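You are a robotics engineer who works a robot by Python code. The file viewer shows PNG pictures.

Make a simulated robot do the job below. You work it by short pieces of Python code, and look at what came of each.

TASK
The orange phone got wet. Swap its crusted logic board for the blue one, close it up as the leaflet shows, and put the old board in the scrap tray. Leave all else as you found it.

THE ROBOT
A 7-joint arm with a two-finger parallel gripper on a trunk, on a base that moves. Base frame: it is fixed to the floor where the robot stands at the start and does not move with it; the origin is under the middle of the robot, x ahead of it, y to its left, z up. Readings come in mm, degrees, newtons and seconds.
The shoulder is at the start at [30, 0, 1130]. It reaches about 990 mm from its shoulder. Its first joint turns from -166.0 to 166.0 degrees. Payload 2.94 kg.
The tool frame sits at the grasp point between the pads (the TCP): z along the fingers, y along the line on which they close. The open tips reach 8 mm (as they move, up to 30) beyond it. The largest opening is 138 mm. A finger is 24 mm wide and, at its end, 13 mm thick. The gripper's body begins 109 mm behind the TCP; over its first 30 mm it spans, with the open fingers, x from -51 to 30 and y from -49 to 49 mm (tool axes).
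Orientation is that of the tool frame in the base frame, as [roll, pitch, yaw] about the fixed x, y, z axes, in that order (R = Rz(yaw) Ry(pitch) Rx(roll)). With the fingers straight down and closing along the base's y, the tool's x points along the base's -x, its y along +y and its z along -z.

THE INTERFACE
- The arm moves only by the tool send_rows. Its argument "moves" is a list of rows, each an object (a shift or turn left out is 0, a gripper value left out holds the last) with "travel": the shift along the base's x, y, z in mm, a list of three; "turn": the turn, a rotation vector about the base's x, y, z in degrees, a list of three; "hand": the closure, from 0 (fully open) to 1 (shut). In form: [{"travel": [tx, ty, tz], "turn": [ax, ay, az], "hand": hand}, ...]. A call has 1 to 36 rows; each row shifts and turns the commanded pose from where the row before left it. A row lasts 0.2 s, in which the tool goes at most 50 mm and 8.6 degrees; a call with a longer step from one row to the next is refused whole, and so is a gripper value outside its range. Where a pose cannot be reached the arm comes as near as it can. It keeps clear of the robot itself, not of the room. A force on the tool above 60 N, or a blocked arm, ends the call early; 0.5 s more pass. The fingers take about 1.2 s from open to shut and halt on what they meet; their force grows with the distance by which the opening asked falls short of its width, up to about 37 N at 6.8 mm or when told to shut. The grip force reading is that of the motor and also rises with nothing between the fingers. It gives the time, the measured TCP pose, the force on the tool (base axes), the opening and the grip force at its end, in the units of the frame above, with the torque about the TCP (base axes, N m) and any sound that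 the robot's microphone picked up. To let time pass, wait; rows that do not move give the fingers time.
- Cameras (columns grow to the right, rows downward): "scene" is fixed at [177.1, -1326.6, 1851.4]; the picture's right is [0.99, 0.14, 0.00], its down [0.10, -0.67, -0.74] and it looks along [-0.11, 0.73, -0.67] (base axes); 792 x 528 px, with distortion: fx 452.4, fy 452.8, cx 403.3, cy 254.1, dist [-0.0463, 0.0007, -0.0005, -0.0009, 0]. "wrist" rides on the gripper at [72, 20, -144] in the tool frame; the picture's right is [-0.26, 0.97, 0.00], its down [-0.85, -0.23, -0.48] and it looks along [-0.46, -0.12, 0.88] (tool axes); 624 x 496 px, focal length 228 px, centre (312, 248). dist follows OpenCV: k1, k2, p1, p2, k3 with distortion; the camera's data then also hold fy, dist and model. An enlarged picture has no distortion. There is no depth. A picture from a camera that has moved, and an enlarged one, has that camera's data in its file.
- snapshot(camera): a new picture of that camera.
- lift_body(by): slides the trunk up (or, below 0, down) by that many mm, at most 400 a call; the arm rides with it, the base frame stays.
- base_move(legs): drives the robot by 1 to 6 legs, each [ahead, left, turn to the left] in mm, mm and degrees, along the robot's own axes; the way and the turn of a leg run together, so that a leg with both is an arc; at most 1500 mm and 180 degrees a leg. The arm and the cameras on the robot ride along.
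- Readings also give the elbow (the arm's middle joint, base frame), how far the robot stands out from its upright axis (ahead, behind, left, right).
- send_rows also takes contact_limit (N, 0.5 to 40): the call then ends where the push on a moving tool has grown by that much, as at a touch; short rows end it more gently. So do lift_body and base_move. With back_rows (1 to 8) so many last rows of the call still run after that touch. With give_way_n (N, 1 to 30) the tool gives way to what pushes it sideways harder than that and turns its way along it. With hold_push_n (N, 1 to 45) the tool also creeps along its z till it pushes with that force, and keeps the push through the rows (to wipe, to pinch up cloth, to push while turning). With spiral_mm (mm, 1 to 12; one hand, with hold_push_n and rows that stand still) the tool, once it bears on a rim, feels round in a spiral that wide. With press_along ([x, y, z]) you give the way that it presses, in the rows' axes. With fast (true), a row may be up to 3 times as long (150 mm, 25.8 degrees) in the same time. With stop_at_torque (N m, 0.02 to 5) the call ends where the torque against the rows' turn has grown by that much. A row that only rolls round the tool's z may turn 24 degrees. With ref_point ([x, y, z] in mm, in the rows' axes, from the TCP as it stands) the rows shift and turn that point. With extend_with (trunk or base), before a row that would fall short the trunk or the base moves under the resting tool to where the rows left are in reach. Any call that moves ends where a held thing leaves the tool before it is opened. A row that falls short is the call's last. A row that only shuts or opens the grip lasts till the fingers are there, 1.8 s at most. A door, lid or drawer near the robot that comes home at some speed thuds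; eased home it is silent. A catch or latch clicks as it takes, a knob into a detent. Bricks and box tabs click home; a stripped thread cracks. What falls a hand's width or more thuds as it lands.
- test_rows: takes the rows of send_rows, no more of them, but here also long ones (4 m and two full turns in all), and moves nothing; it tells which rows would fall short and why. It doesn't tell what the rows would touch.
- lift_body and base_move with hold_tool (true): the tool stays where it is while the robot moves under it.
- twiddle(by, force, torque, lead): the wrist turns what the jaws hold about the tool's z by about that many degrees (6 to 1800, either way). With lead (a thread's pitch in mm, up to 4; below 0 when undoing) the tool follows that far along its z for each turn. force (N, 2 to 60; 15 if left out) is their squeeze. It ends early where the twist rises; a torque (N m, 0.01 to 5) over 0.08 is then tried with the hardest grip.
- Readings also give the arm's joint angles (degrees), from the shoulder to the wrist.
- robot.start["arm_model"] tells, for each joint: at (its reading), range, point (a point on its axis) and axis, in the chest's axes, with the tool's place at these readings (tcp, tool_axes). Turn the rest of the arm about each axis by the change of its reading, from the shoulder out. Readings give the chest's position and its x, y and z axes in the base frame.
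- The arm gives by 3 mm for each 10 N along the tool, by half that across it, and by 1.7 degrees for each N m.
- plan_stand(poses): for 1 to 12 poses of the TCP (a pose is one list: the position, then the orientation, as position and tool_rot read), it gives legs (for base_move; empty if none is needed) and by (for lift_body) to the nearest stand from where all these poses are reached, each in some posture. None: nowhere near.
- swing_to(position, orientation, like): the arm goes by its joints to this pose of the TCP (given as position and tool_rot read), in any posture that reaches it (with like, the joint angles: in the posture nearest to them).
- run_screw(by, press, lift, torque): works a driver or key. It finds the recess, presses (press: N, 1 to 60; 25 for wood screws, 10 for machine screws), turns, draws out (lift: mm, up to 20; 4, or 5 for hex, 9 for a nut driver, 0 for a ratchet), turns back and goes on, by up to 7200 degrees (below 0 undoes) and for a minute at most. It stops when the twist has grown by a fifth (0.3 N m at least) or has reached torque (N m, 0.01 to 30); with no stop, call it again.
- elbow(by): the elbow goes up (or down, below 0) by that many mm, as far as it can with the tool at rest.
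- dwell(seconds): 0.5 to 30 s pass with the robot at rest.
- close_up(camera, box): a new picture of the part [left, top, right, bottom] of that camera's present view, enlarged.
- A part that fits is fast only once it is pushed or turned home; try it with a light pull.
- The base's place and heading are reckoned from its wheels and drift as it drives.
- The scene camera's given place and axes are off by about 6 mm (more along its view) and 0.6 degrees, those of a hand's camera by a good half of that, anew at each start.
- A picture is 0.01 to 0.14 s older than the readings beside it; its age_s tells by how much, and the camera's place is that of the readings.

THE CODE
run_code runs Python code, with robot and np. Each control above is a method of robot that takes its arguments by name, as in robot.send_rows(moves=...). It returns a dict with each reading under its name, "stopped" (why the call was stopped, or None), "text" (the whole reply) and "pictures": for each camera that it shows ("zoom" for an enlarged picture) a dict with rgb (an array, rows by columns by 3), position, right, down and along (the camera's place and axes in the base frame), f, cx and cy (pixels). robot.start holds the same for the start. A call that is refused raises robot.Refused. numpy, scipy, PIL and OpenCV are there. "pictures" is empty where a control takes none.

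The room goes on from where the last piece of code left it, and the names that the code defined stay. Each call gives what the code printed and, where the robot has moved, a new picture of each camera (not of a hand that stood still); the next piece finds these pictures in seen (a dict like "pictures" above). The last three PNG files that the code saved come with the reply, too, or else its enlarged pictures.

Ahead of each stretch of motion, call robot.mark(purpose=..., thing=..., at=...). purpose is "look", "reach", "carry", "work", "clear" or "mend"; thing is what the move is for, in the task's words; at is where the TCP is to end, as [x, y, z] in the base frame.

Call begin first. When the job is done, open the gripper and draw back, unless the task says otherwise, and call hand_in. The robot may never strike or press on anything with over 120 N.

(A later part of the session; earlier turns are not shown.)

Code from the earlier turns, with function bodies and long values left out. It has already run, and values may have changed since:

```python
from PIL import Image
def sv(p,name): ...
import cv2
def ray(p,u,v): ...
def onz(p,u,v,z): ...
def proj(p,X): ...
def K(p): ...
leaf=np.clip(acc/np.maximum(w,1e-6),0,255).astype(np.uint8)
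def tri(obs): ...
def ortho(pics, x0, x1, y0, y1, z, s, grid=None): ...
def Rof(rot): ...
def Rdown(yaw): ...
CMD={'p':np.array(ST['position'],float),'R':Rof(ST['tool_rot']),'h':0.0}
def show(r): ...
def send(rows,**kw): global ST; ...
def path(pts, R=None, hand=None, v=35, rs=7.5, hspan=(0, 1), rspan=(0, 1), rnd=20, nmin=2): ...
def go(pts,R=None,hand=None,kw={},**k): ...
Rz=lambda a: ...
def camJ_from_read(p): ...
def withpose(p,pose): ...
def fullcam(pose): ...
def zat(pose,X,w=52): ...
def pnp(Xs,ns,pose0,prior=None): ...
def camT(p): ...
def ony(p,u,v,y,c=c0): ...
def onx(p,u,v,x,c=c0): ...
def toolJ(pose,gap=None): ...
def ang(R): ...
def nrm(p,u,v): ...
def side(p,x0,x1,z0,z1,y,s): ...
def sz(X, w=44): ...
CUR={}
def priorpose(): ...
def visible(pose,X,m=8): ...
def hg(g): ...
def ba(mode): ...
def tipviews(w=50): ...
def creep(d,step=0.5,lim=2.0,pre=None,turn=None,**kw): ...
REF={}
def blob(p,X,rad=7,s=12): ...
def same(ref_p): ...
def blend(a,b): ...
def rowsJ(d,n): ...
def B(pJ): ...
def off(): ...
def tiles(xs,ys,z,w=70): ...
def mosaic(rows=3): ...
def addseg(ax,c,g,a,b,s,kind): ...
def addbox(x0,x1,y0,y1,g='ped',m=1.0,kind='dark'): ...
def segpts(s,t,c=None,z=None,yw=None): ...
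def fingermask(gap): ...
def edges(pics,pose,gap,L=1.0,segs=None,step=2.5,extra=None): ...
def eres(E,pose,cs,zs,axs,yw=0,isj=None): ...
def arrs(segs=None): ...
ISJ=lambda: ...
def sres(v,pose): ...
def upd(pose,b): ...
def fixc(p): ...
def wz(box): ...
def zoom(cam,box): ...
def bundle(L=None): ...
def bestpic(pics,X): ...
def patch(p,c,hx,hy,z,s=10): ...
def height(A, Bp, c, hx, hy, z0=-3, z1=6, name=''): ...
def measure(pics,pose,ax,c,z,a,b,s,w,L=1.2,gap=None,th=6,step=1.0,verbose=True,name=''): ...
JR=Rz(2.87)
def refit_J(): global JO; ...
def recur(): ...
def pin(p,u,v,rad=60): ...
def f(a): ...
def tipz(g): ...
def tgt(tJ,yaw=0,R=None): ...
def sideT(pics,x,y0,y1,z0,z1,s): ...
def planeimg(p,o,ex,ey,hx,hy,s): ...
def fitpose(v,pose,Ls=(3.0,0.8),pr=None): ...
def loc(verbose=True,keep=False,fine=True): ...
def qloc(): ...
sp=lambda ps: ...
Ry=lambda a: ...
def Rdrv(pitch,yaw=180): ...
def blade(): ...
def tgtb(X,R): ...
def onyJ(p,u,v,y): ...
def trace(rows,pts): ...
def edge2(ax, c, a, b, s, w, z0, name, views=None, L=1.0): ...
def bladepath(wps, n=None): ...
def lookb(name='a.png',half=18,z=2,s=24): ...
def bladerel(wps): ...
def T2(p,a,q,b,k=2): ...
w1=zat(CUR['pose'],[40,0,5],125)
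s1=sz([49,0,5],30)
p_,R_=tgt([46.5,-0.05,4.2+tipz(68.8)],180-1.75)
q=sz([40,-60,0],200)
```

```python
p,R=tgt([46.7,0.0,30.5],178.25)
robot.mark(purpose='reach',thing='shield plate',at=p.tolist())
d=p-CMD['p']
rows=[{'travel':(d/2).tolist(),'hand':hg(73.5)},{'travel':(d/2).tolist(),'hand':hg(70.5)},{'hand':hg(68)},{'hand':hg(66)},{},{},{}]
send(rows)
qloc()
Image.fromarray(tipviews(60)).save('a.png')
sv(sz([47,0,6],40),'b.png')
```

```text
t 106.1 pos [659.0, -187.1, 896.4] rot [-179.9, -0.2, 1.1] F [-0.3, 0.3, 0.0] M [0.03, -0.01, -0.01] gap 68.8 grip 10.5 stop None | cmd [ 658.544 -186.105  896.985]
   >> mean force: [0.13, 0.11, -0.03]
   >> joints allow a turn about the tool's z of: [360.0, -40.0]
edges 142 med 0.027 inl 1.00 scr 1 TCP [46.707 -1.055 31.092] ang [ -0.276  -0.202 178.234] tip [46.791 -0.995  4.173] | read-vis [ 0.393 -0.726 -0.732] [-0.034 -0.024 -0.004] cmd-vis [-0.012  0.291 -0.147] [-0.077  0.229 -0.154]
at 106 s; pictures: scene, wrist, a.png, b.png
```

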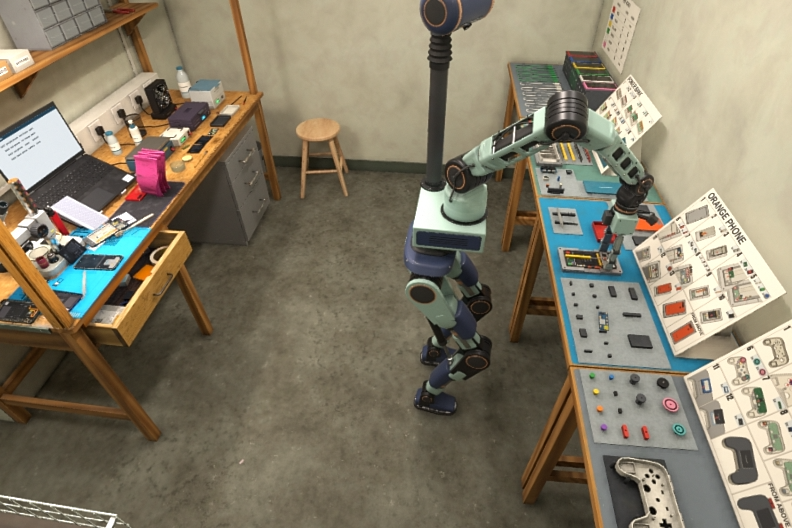

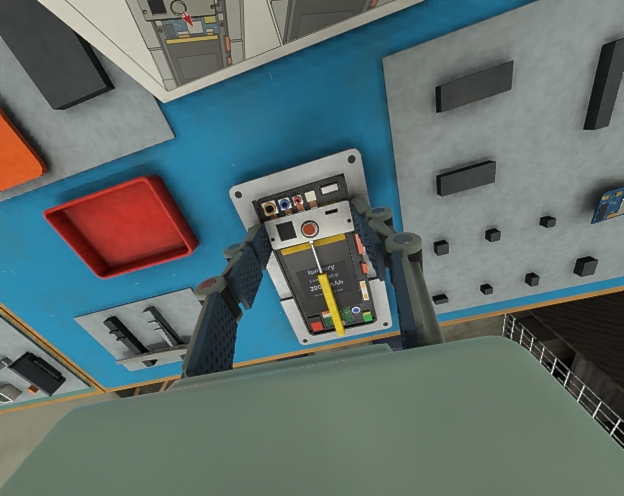

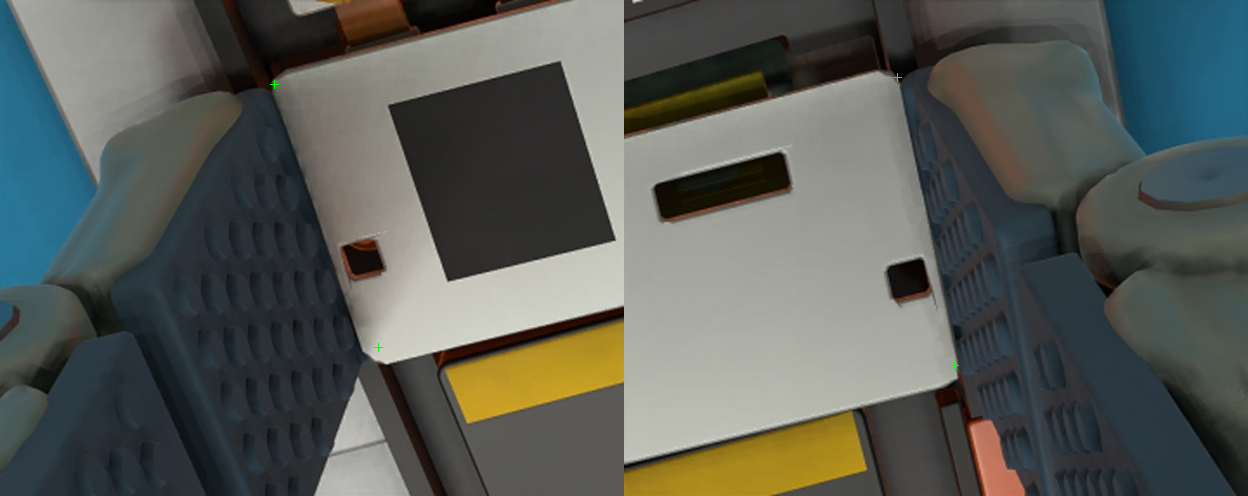

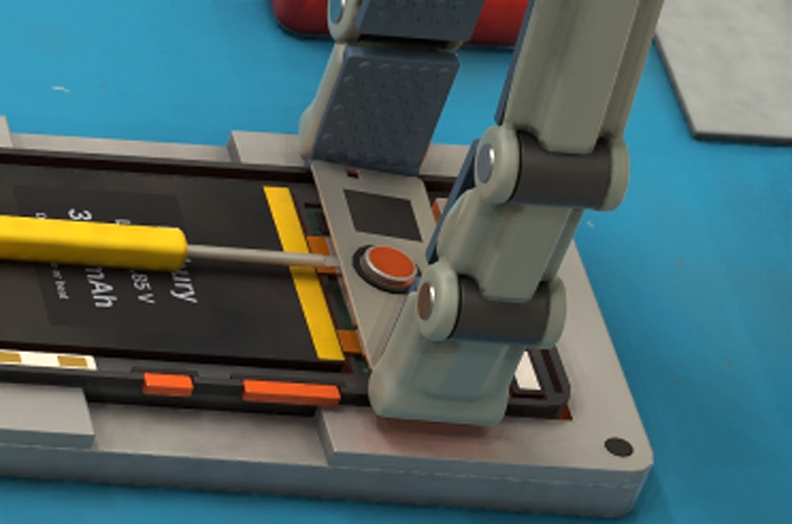

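```python
REF['plate']=dict(t=CUR['t'].copy(),R=CUR['R'].copy(),pose=CUR['pose'],pics=[zat(CUR['pose'],X,50) for X in ([47,25,7],[47,0,7],[47,-25,7])])
p=CMD['p']+np.array([0,0,22.])
robot.mark(purpose='carry',thing='shield plate',at=p.tolist())
rows=rowsJ([0,0,4.5],3)+rowsJ([0,0,6],2)+rowsJ([0,0,8.5],2)+rowsJ([0,0,3],1)
send(rows)
qloc()
im=[blend(r['rgb'],same(r)['rgb']) for r in REF['plate']['pics']]
Image.fromarray(np.hstack(im)).save('a.png')
sv(sz([47,0,20],44),'b.png')
```

```text
t 108.0 pos [660.9, -186.5, 917.5] rot [-179.9, -0.2, 1.1] F [-0.5, 0.2, -0.2] M [0.01, 0.0, -0.01] gap 68.8 grip 9.7 stop None | cmd [ 658.544 -186.105  918.985]
   >> joints allow a turn about the tool's z of: [360.0, -40.0]
edges 183 med 0.027 inl 1.00 scr 3 TCP [46.68  -0.528 52.516] ang [ -0.371  -0.146 178.246] tip [46.793 -0.486 25.597] | read-vis [ 2.348 -0.749 -1.056] [ 0.004  0.037 -0.017] cmd-vis [ 0.014 -0.236  0.428] [-0.04   0.29  -0.167]
at 108 s; pictures: scene, wrist, a.png, b.png
```

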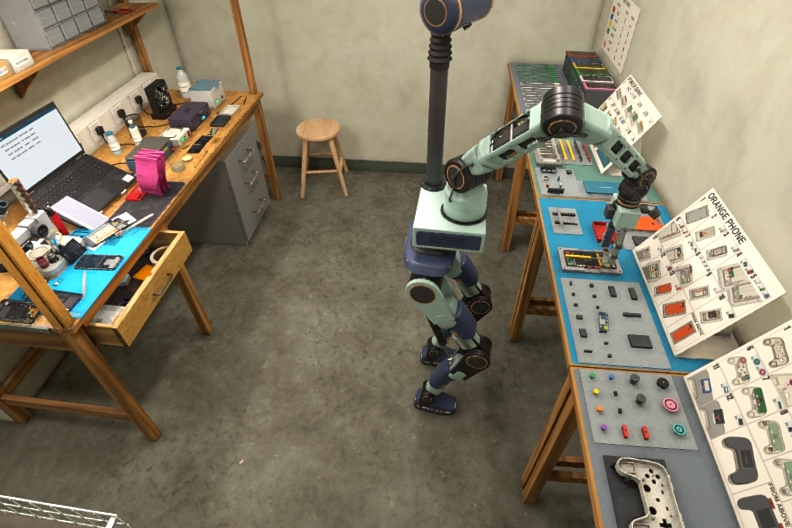

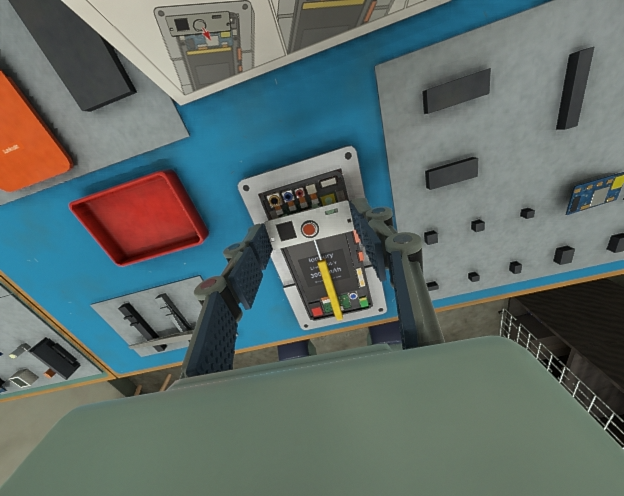

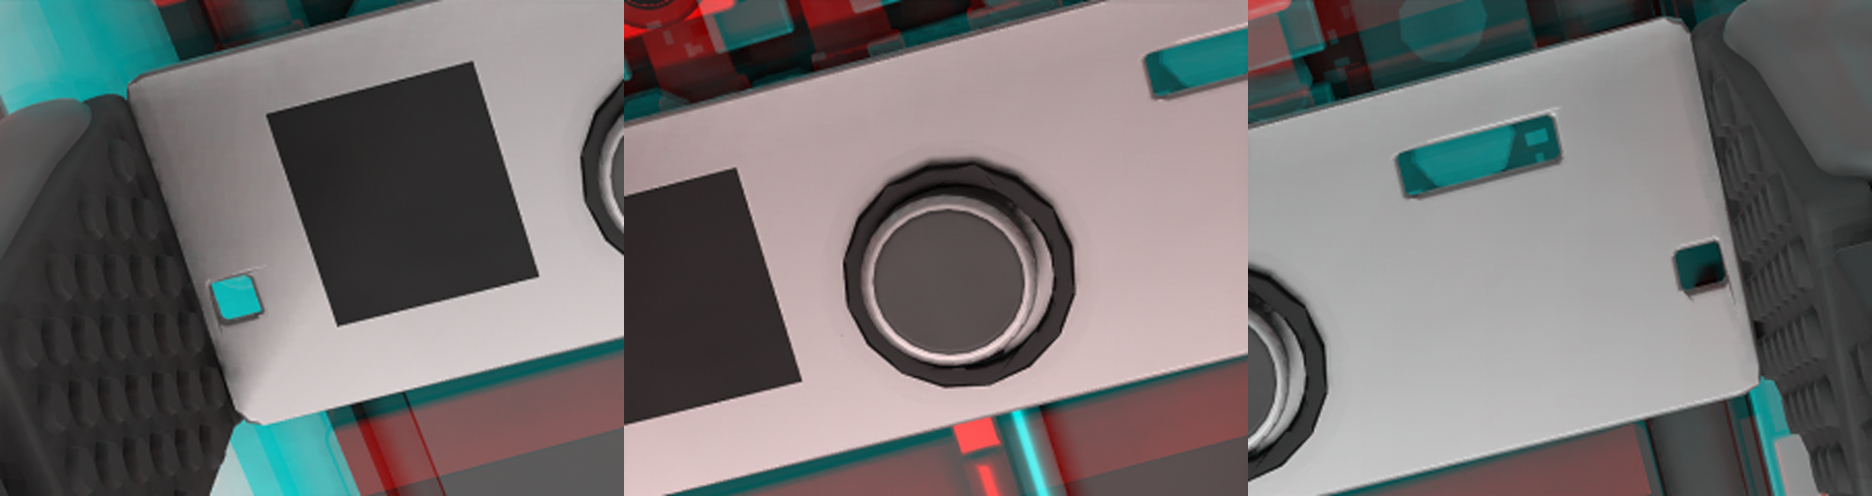

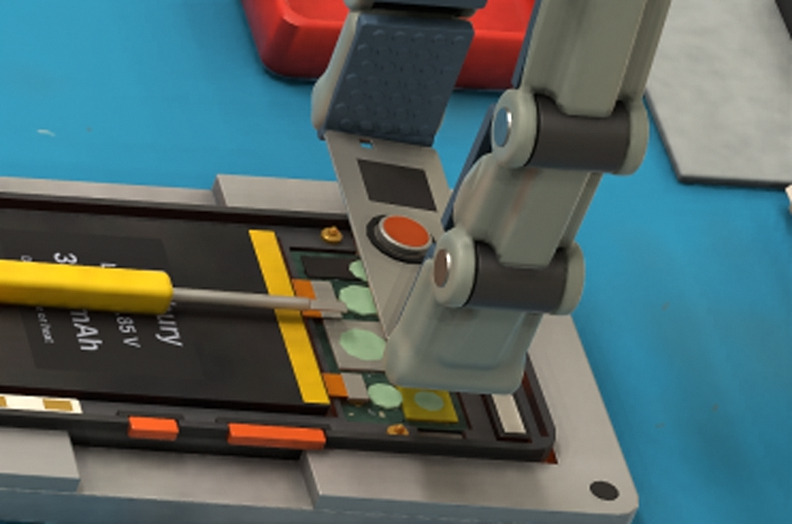

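```python
Rp=Ry(-4.7)@Rdown(180)
off=Ry(-4.7)@np.array([0.8,0,-24.2])
tJ=np.array([44.8,-128.2,-2.9+3.5])-off
p,R=tgt(tJ,R=Rp)
print(tJ)
robot.mark(purpose='carry',thing='shield plate',at=(p-[0,0,3.5]).tolist())
go([np.r_[p[:2],CMD['p'][2]-5],p],R,v=22,rnd=24)
qloc()
q=zat(CUR['pose'],[45,-128,0],150)
Image.fromarray(ortho([q],20,70,-175,-82,0.6,12,5)).save('a.png')
sv(sz([45,-128,0],50),'b.png')
```

```text
[  42.02  -128.2     24.653]
t 110.5 pos [661.4, -313.4, 890.8] rot [-180.0, -4.5, 2.6] F [-0.5, -0.2, 0.4] M [0.03, 0.0, 0.03] gap 68.8 grip 9.7 stop None | cmd [ 660.282 -313.849  891.122]
   >> joints allow a turn about the tool's z of: [360.0, -20.0]
edges 176 med 0.028 inl 0.95 scr 2 TCP [  43.433 -128.476   24.417] ang [ -7.044  -0.138 179.637] tip [  45.541 -128.439   -2.419] | read-vis [-0.26   0.433  0.343] [-0.096 -0.009 -0.049] cmd-vis [-1.399  0.04   0.664] [-0.047 -0.159  0.051]
at 110 s; pictures: scene, wrist, a.png, b.png
```

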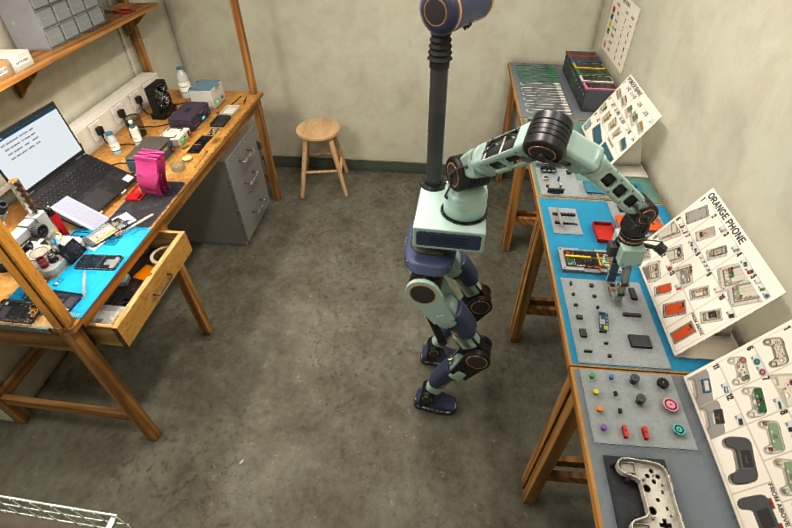

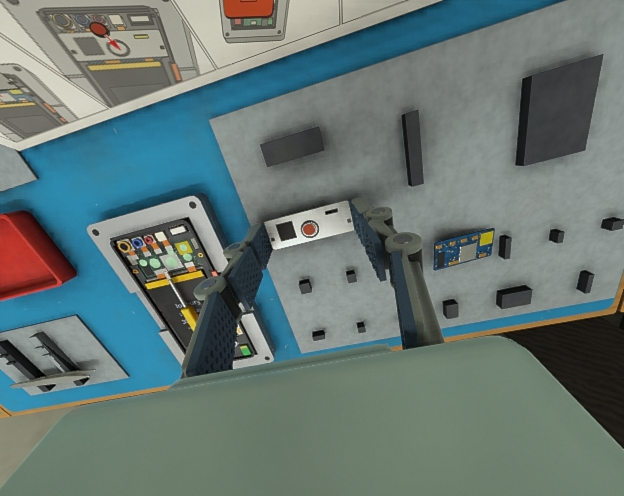

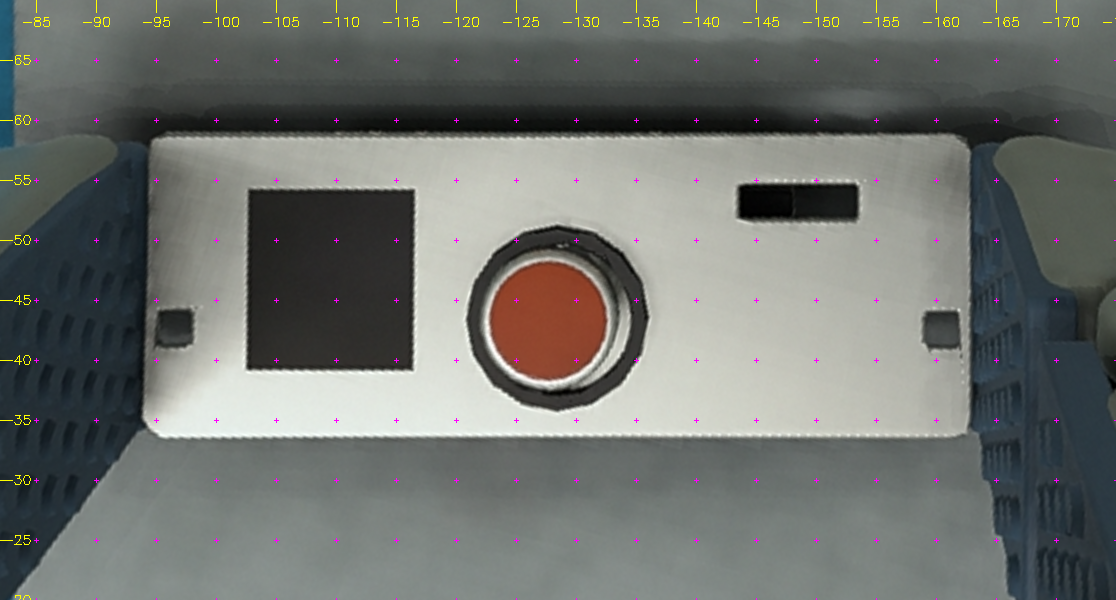

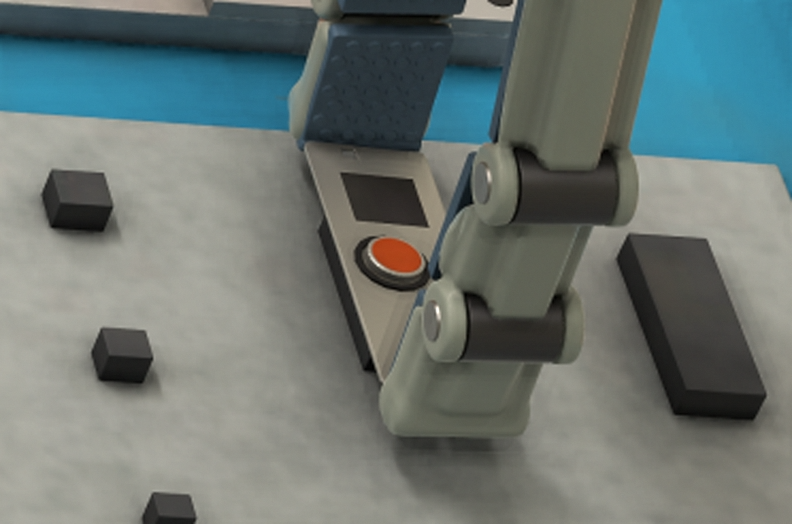

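```python
rows=rowsJ([-1.4,0,-2.0],2)+rowsJ([0,0,-2.5],6)
send(rows,contact_limit=2.5)
qloc()
im=[blend(r['rgb'],same(r)['rgb']) for r in REF['plate']['pics']]
Image.fromarray(np.hstack(im)).save('a.png')
sv(sz([45,-128,0],50),'b.png')
```

```text
t 112.9 pos [660.2, -313.6, 887.3] rot [-180.0, -4.5, 2.6] F [-0.4, -1.2, 0.0] M [0.02, 0.02, -0.01] gap 68.8 grip 10.3 stop stopped in row 8: the force on the tool changed by as much as was asked; the commanded pose now lies on the row's line, as far along as the tool got | cmd [ 660.2 -313.6  887.3]
   >> joints allow a turn about the tool's z of: [360.0, -20.0]
   >> stopped in row 8: the force on the tool changed by as much as was asked; the commanded pose now lies on the row's line, as far along as the tool got
edges 172 med 0.028 inl 0.95 scr 2 TCP [  41.633 -127.395   21.416] ang [ -7.102  -0.139 179.626] tip [  43.758 -127.358   -5.419] | read-vis [ 0.332 -0.788 -0.156] [-0.098  0.029 -0.04 ] cmd-vis [ 0.332 -0.788 -0.156] [-0.048 -0.122  0.06 ]
at 113 s; pictures: scene, wrist, a.png, b.png
```

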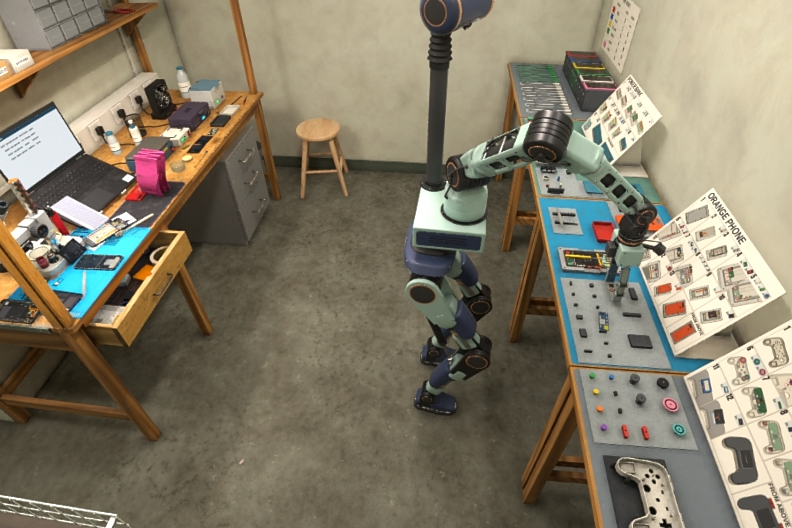

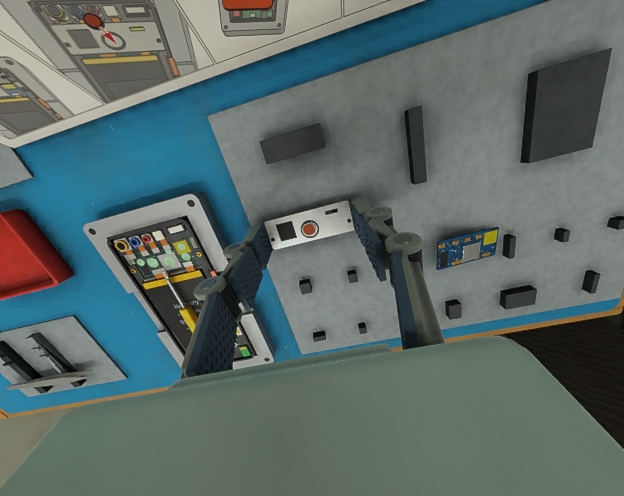

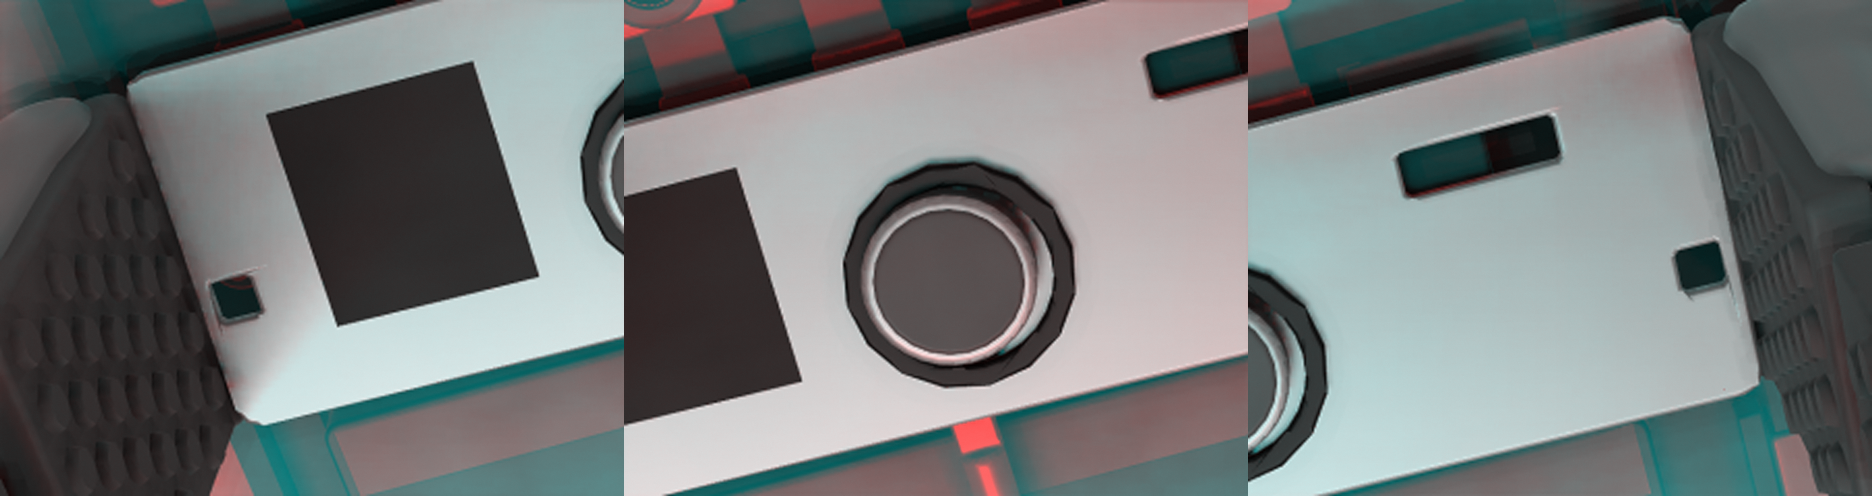

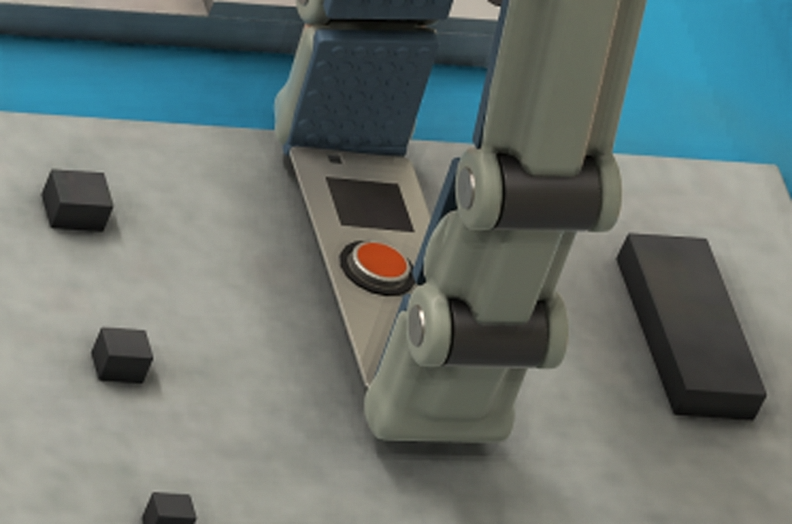

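```python
REF['plate']['put']=dict(t=CUR['t'].copy(),R=CUR['R'].copy(),cmd=CMD['p'].copy(),cR=CMD['R'].copy())
robot.mark(purpose='clear',thing='shield plate',at=(CMD['p']+[0,0,25]).tolist())
send([{'hand':hg(73)},{'hand':hg(77)},{}])
p,R=tgt([-35,2.2,52],180)
robot.mark(purpose='reach',thing='flat driver',at=(p-[0,0,18]).tolist())
go([CMD['p']+[0,0,42],p+[0,0,6],p],R,hand=hg(22),hspan=(0.3,0.9),rspan=(0.2,0.9),v=32,rnd=24)
loc()
IN1=(CUR['pics'],CUR['pose'])
q=[zat(CUR['pose'],[48,y,1],70) for y in (-22,0,22)]
Image.fromarray(ortho(q,24,82,-40,40,1.0,22,5)).save('a.png')
sv(sz([45,-128,0],50),'b.png')
```

```text
t 113.8 pos [659.9, -313.5, 887.0] rot [-179.8, -5.0, 2.5] F [0.1, 0.1, -0.6] M [-0.02, -0.02, 0.01] gap 77.7 grip 0.2 stop None | cmd [ 660.2 -313.6  887.3]
   >> mean force: [0.13, -0.17, -0.38]
   >> joints allow a turn about the tool's z of: [360.0, -20.0]
t 116.1 pos [575.7, -188.5, 917.7] rot [180.0, -0.1, 2.6] F [-0.5, 0.7, 0.2] M [-0.01, -0.04, -0.03] gap 22.4 grip 0.1 stop None | cmd [ 577.175 -188.005  917.884]
   >> joints allow a turn about the tool's z of: [360.0, -40.0]
edges 173 med 0.018 inl 0.98 scr 2 TCP [-36.213   1.56   52.589] ang [ -0.145   0.128 179.702] tip [-36.168   1.521  24.838] | read-vis [ 0.048 -0.57  -0.929] [ 0.081 -0.008  0.028] cmd-vis [ 1.545 -0.149 -0.745] [0.132 0.142 0.128]
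at 116 s; pictures: scene, wrist, a.png, b.png
```

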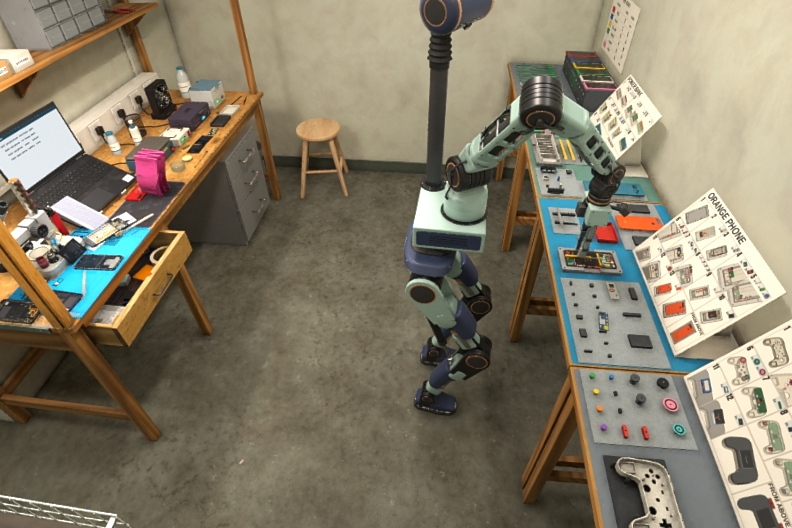

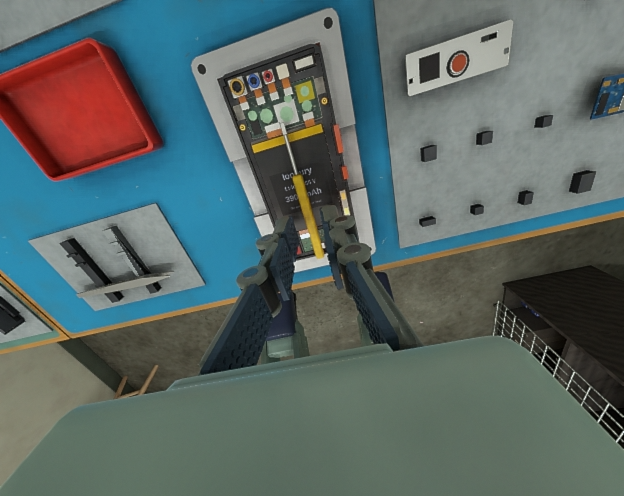

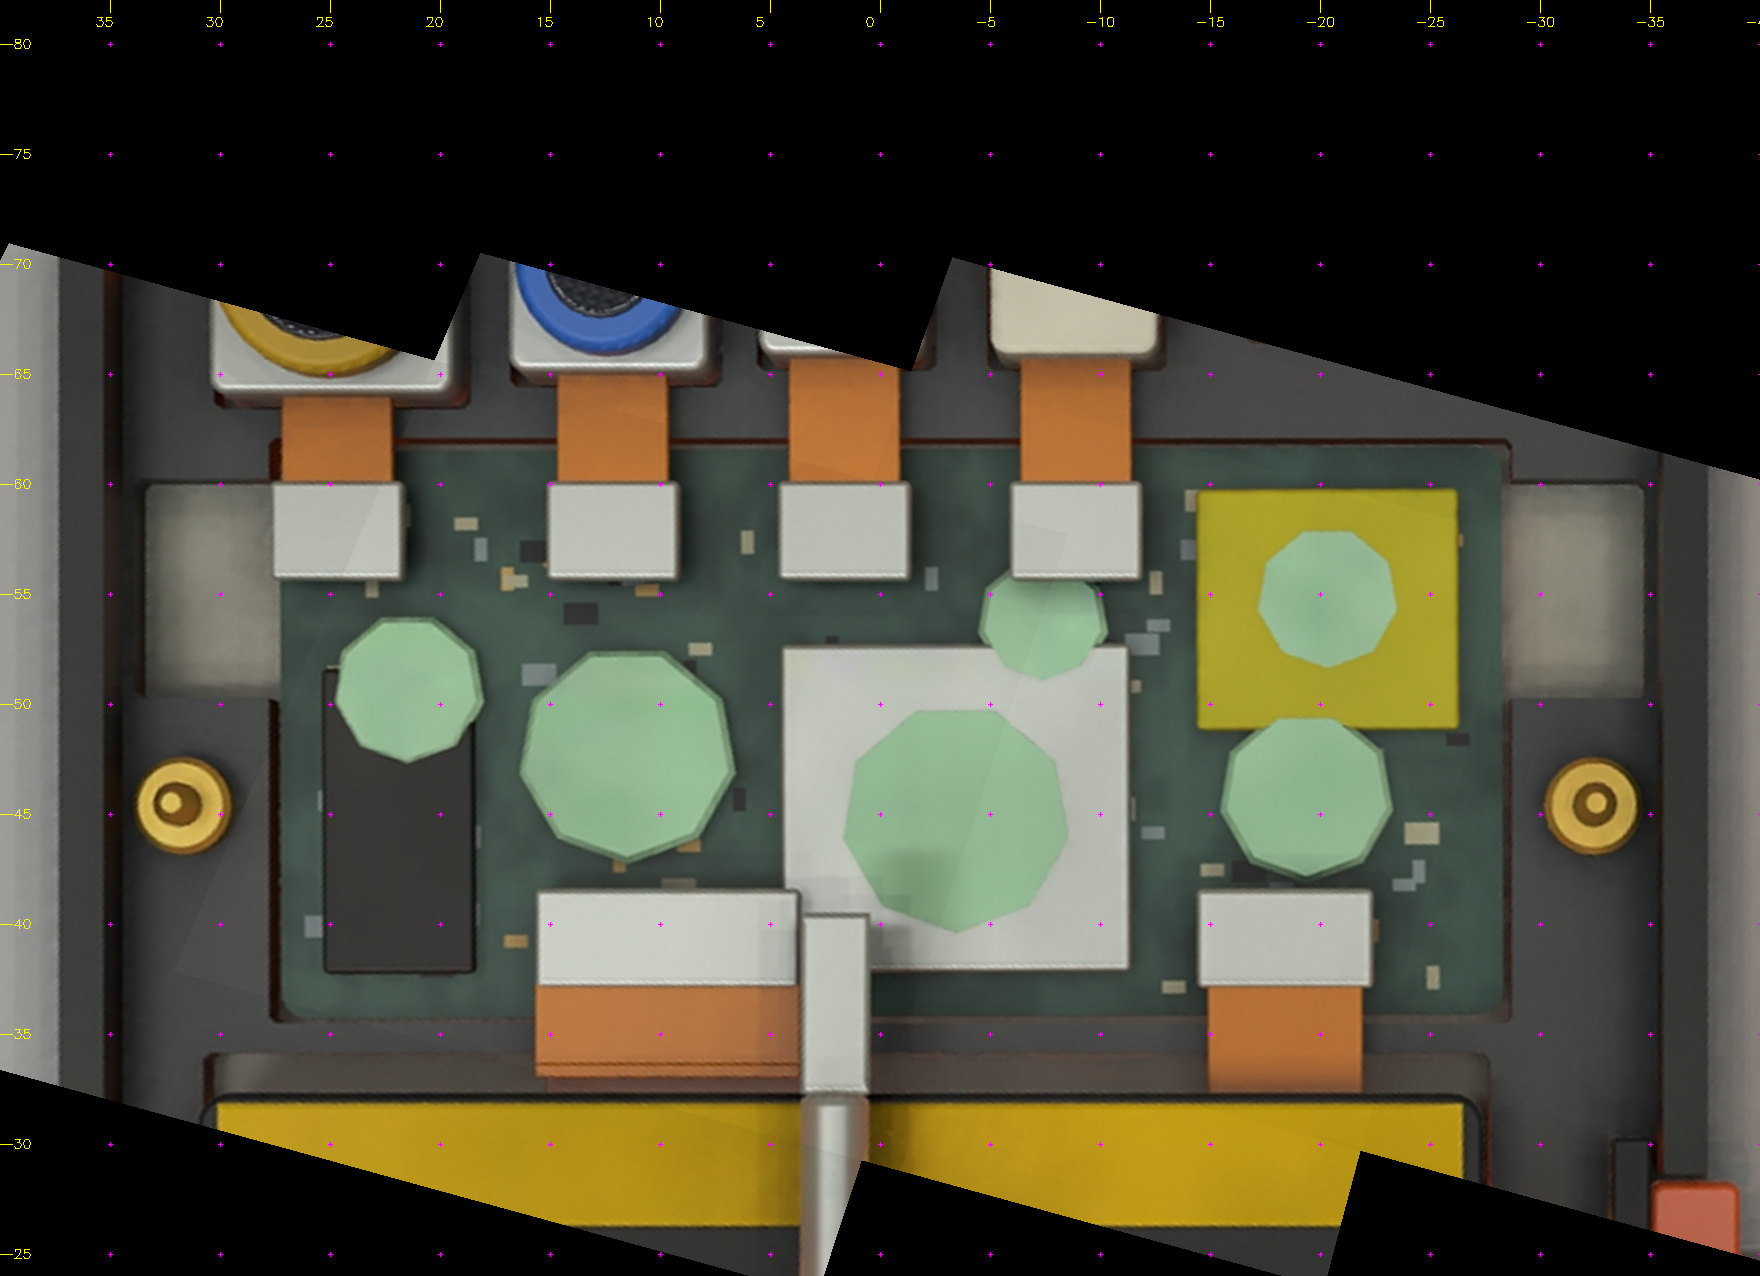

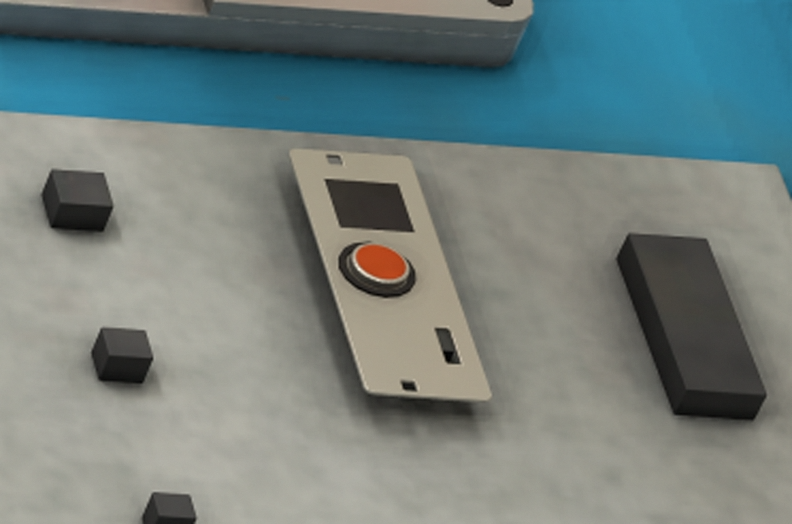

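```python
def tiles(pose,x0,x1,y0,y1,z,w=70,st=24):
    return [zat(pose,[x,y,z],w) for x in np.linspace(x0+8,x1-8,max(1,int(np.ceil((x1-x0)/st)))) for y in np.linspace(y0+8,y1-8,max(1,int(np.ceil((y1-y0)/st))))]
T1=tiles(CUR['pose'],24,84,-42,42,1)
T1b=tiles(CUR['pose'],-84,24,-42,42,1,w=70,st=32)
IN1=(T1+T1b,CUR['pose'])
Image.fromarray(ortho(T1,24,82,-40,40,1.0,22,5)).save('a.png')
Image.fromarray(ortho(T1+T1b,-84,36,-42,42,2.0,13,10)).save('b.png')
s=sz([52,0,1],36);s['rgb']=cv2.resize(s['rgb'],None,fx=2,fy=2,interpolation=cv2.INTER_CUBIC);sv(s,'c.png')
print(CUR['pose'][0])
```

```text
[ 31.899 -19.62  197.504]
at 116 s; pictures: a.png, b.png, c.png
```

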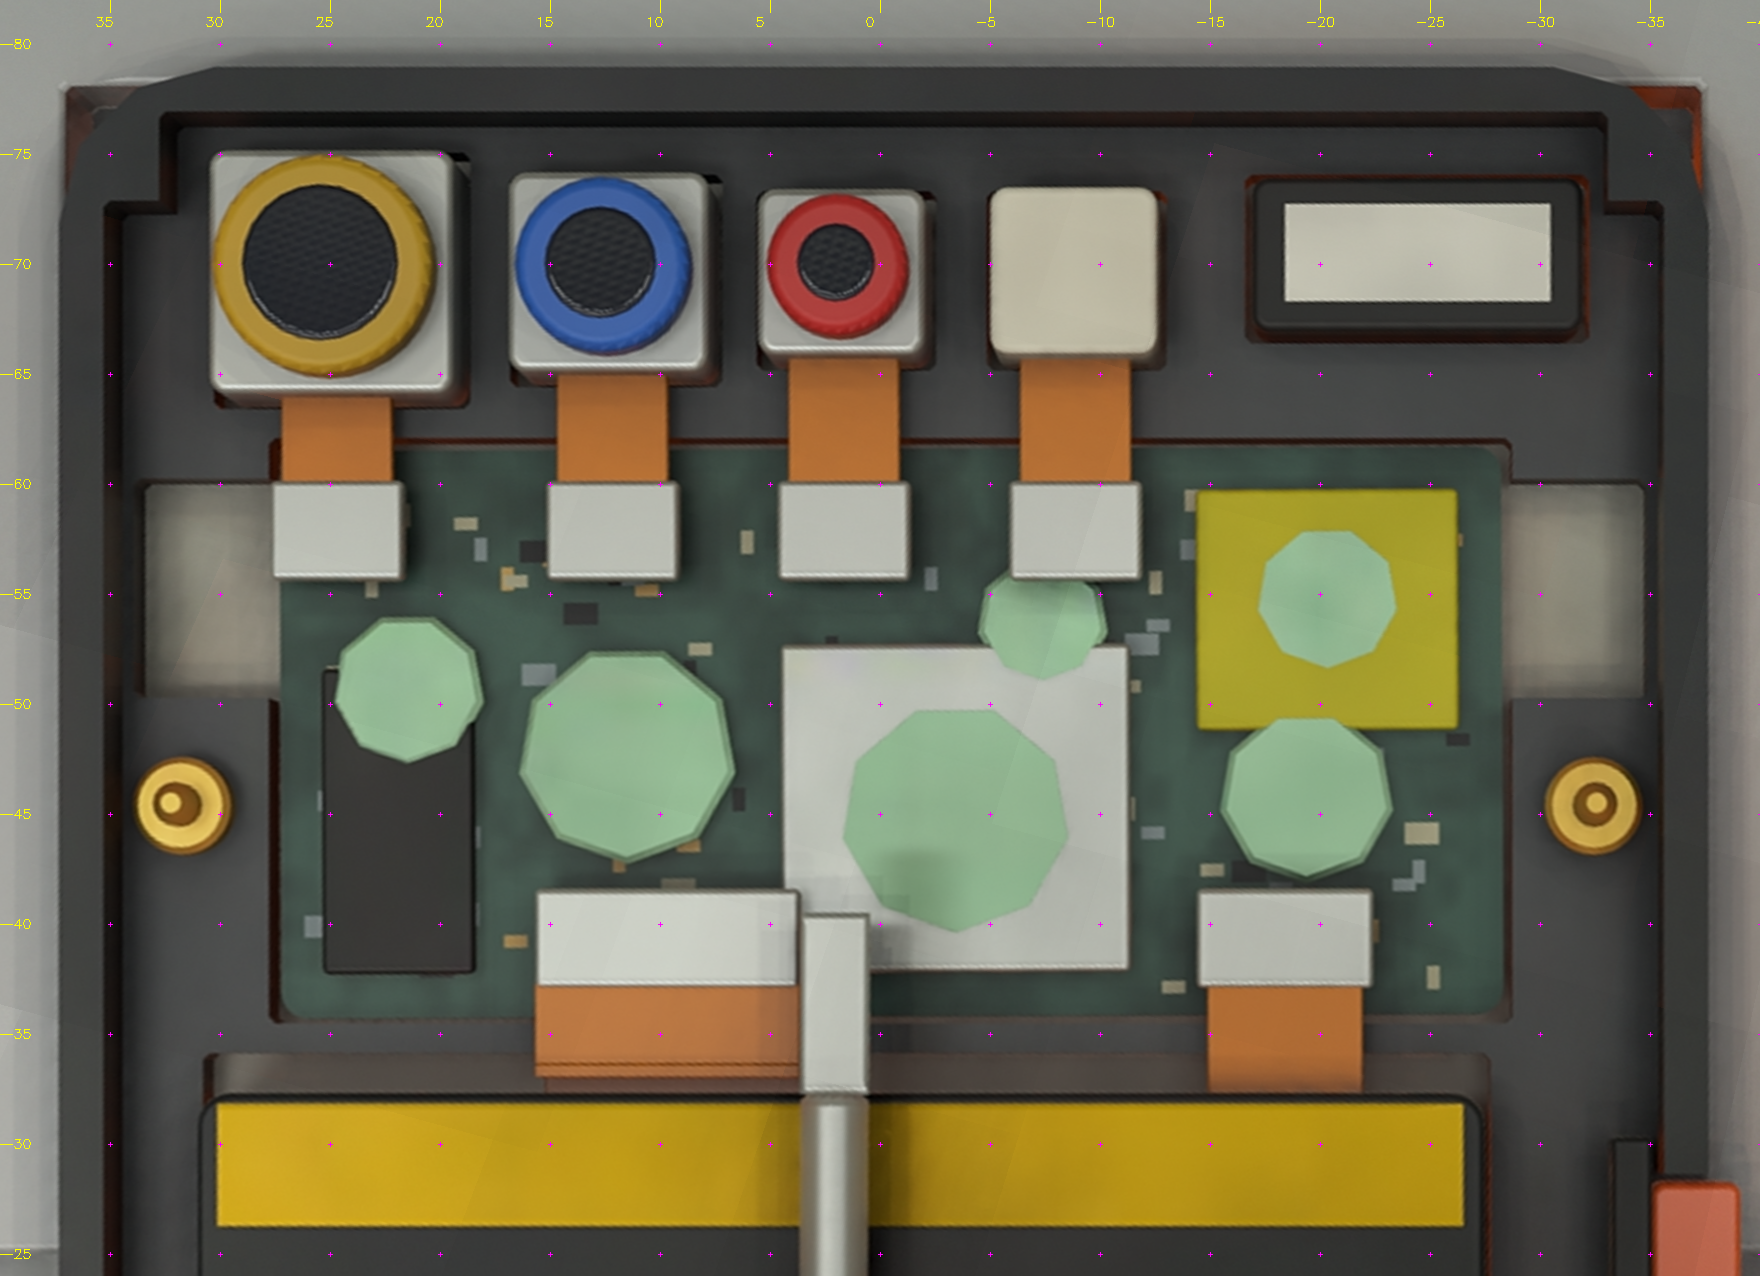

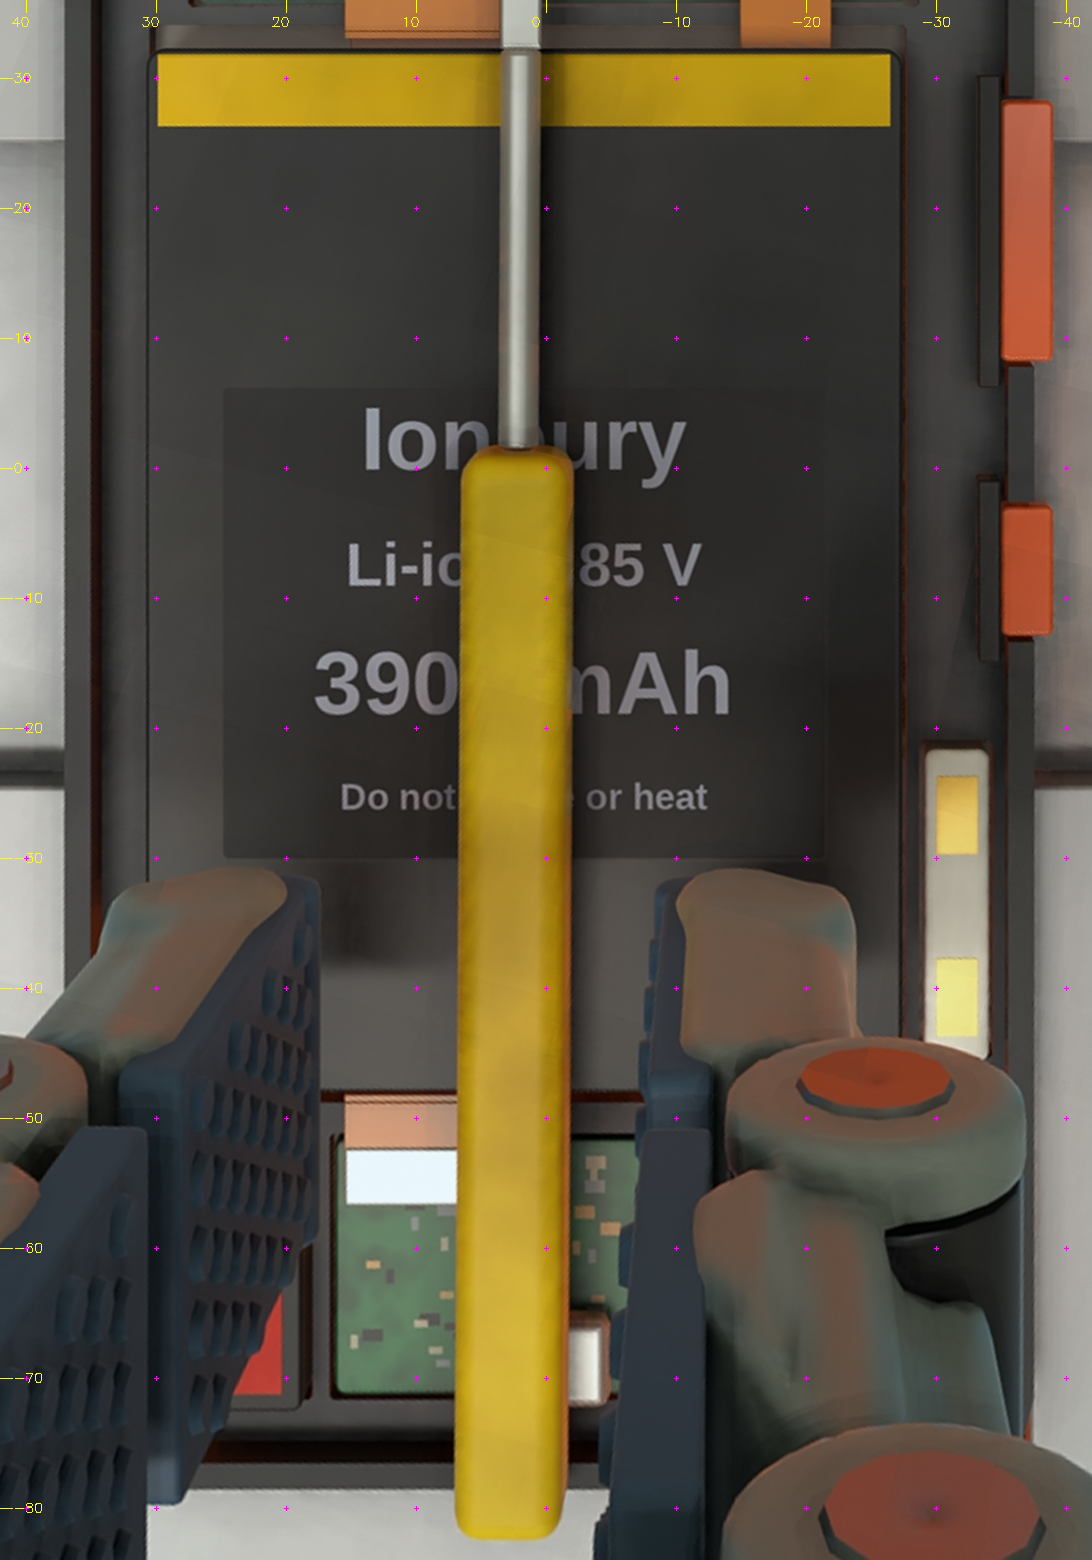

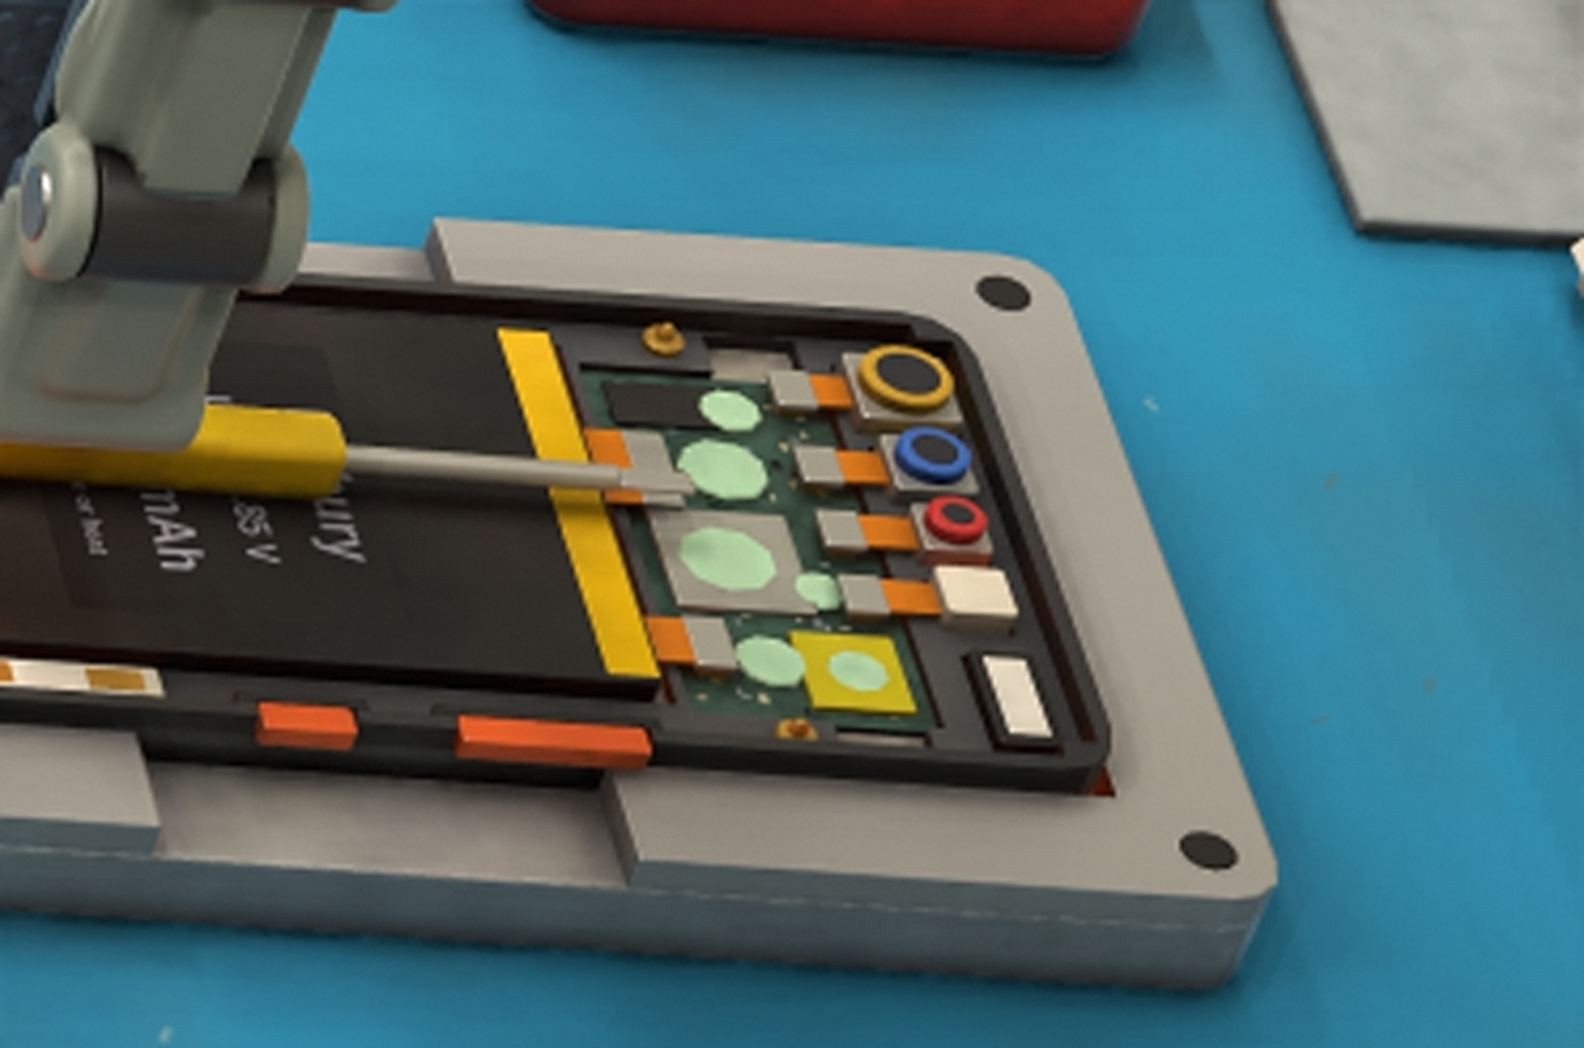

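```python
a=zat(CUR['pose'],[-60,218,0],110);b=zat(CUR['pose'],[-60,172,0],50);c=zat(CUR['pose'],[-60,262,0],40)
Image.fromarray(np.hstack([a['rgb'],b['rgb'],c['rgb']])).save('a.png')
s=sz([-50,218,0],50);sv(s,'b.png')
Image.fromarray(cv2.resize(tipviews(40),None,fx=1.5,fy=1.5,interpolation=cv2.INTER_CUBIC)).save('c.png')
```

```text
at 116 s; pictures: a.png, b.png, c.png
```

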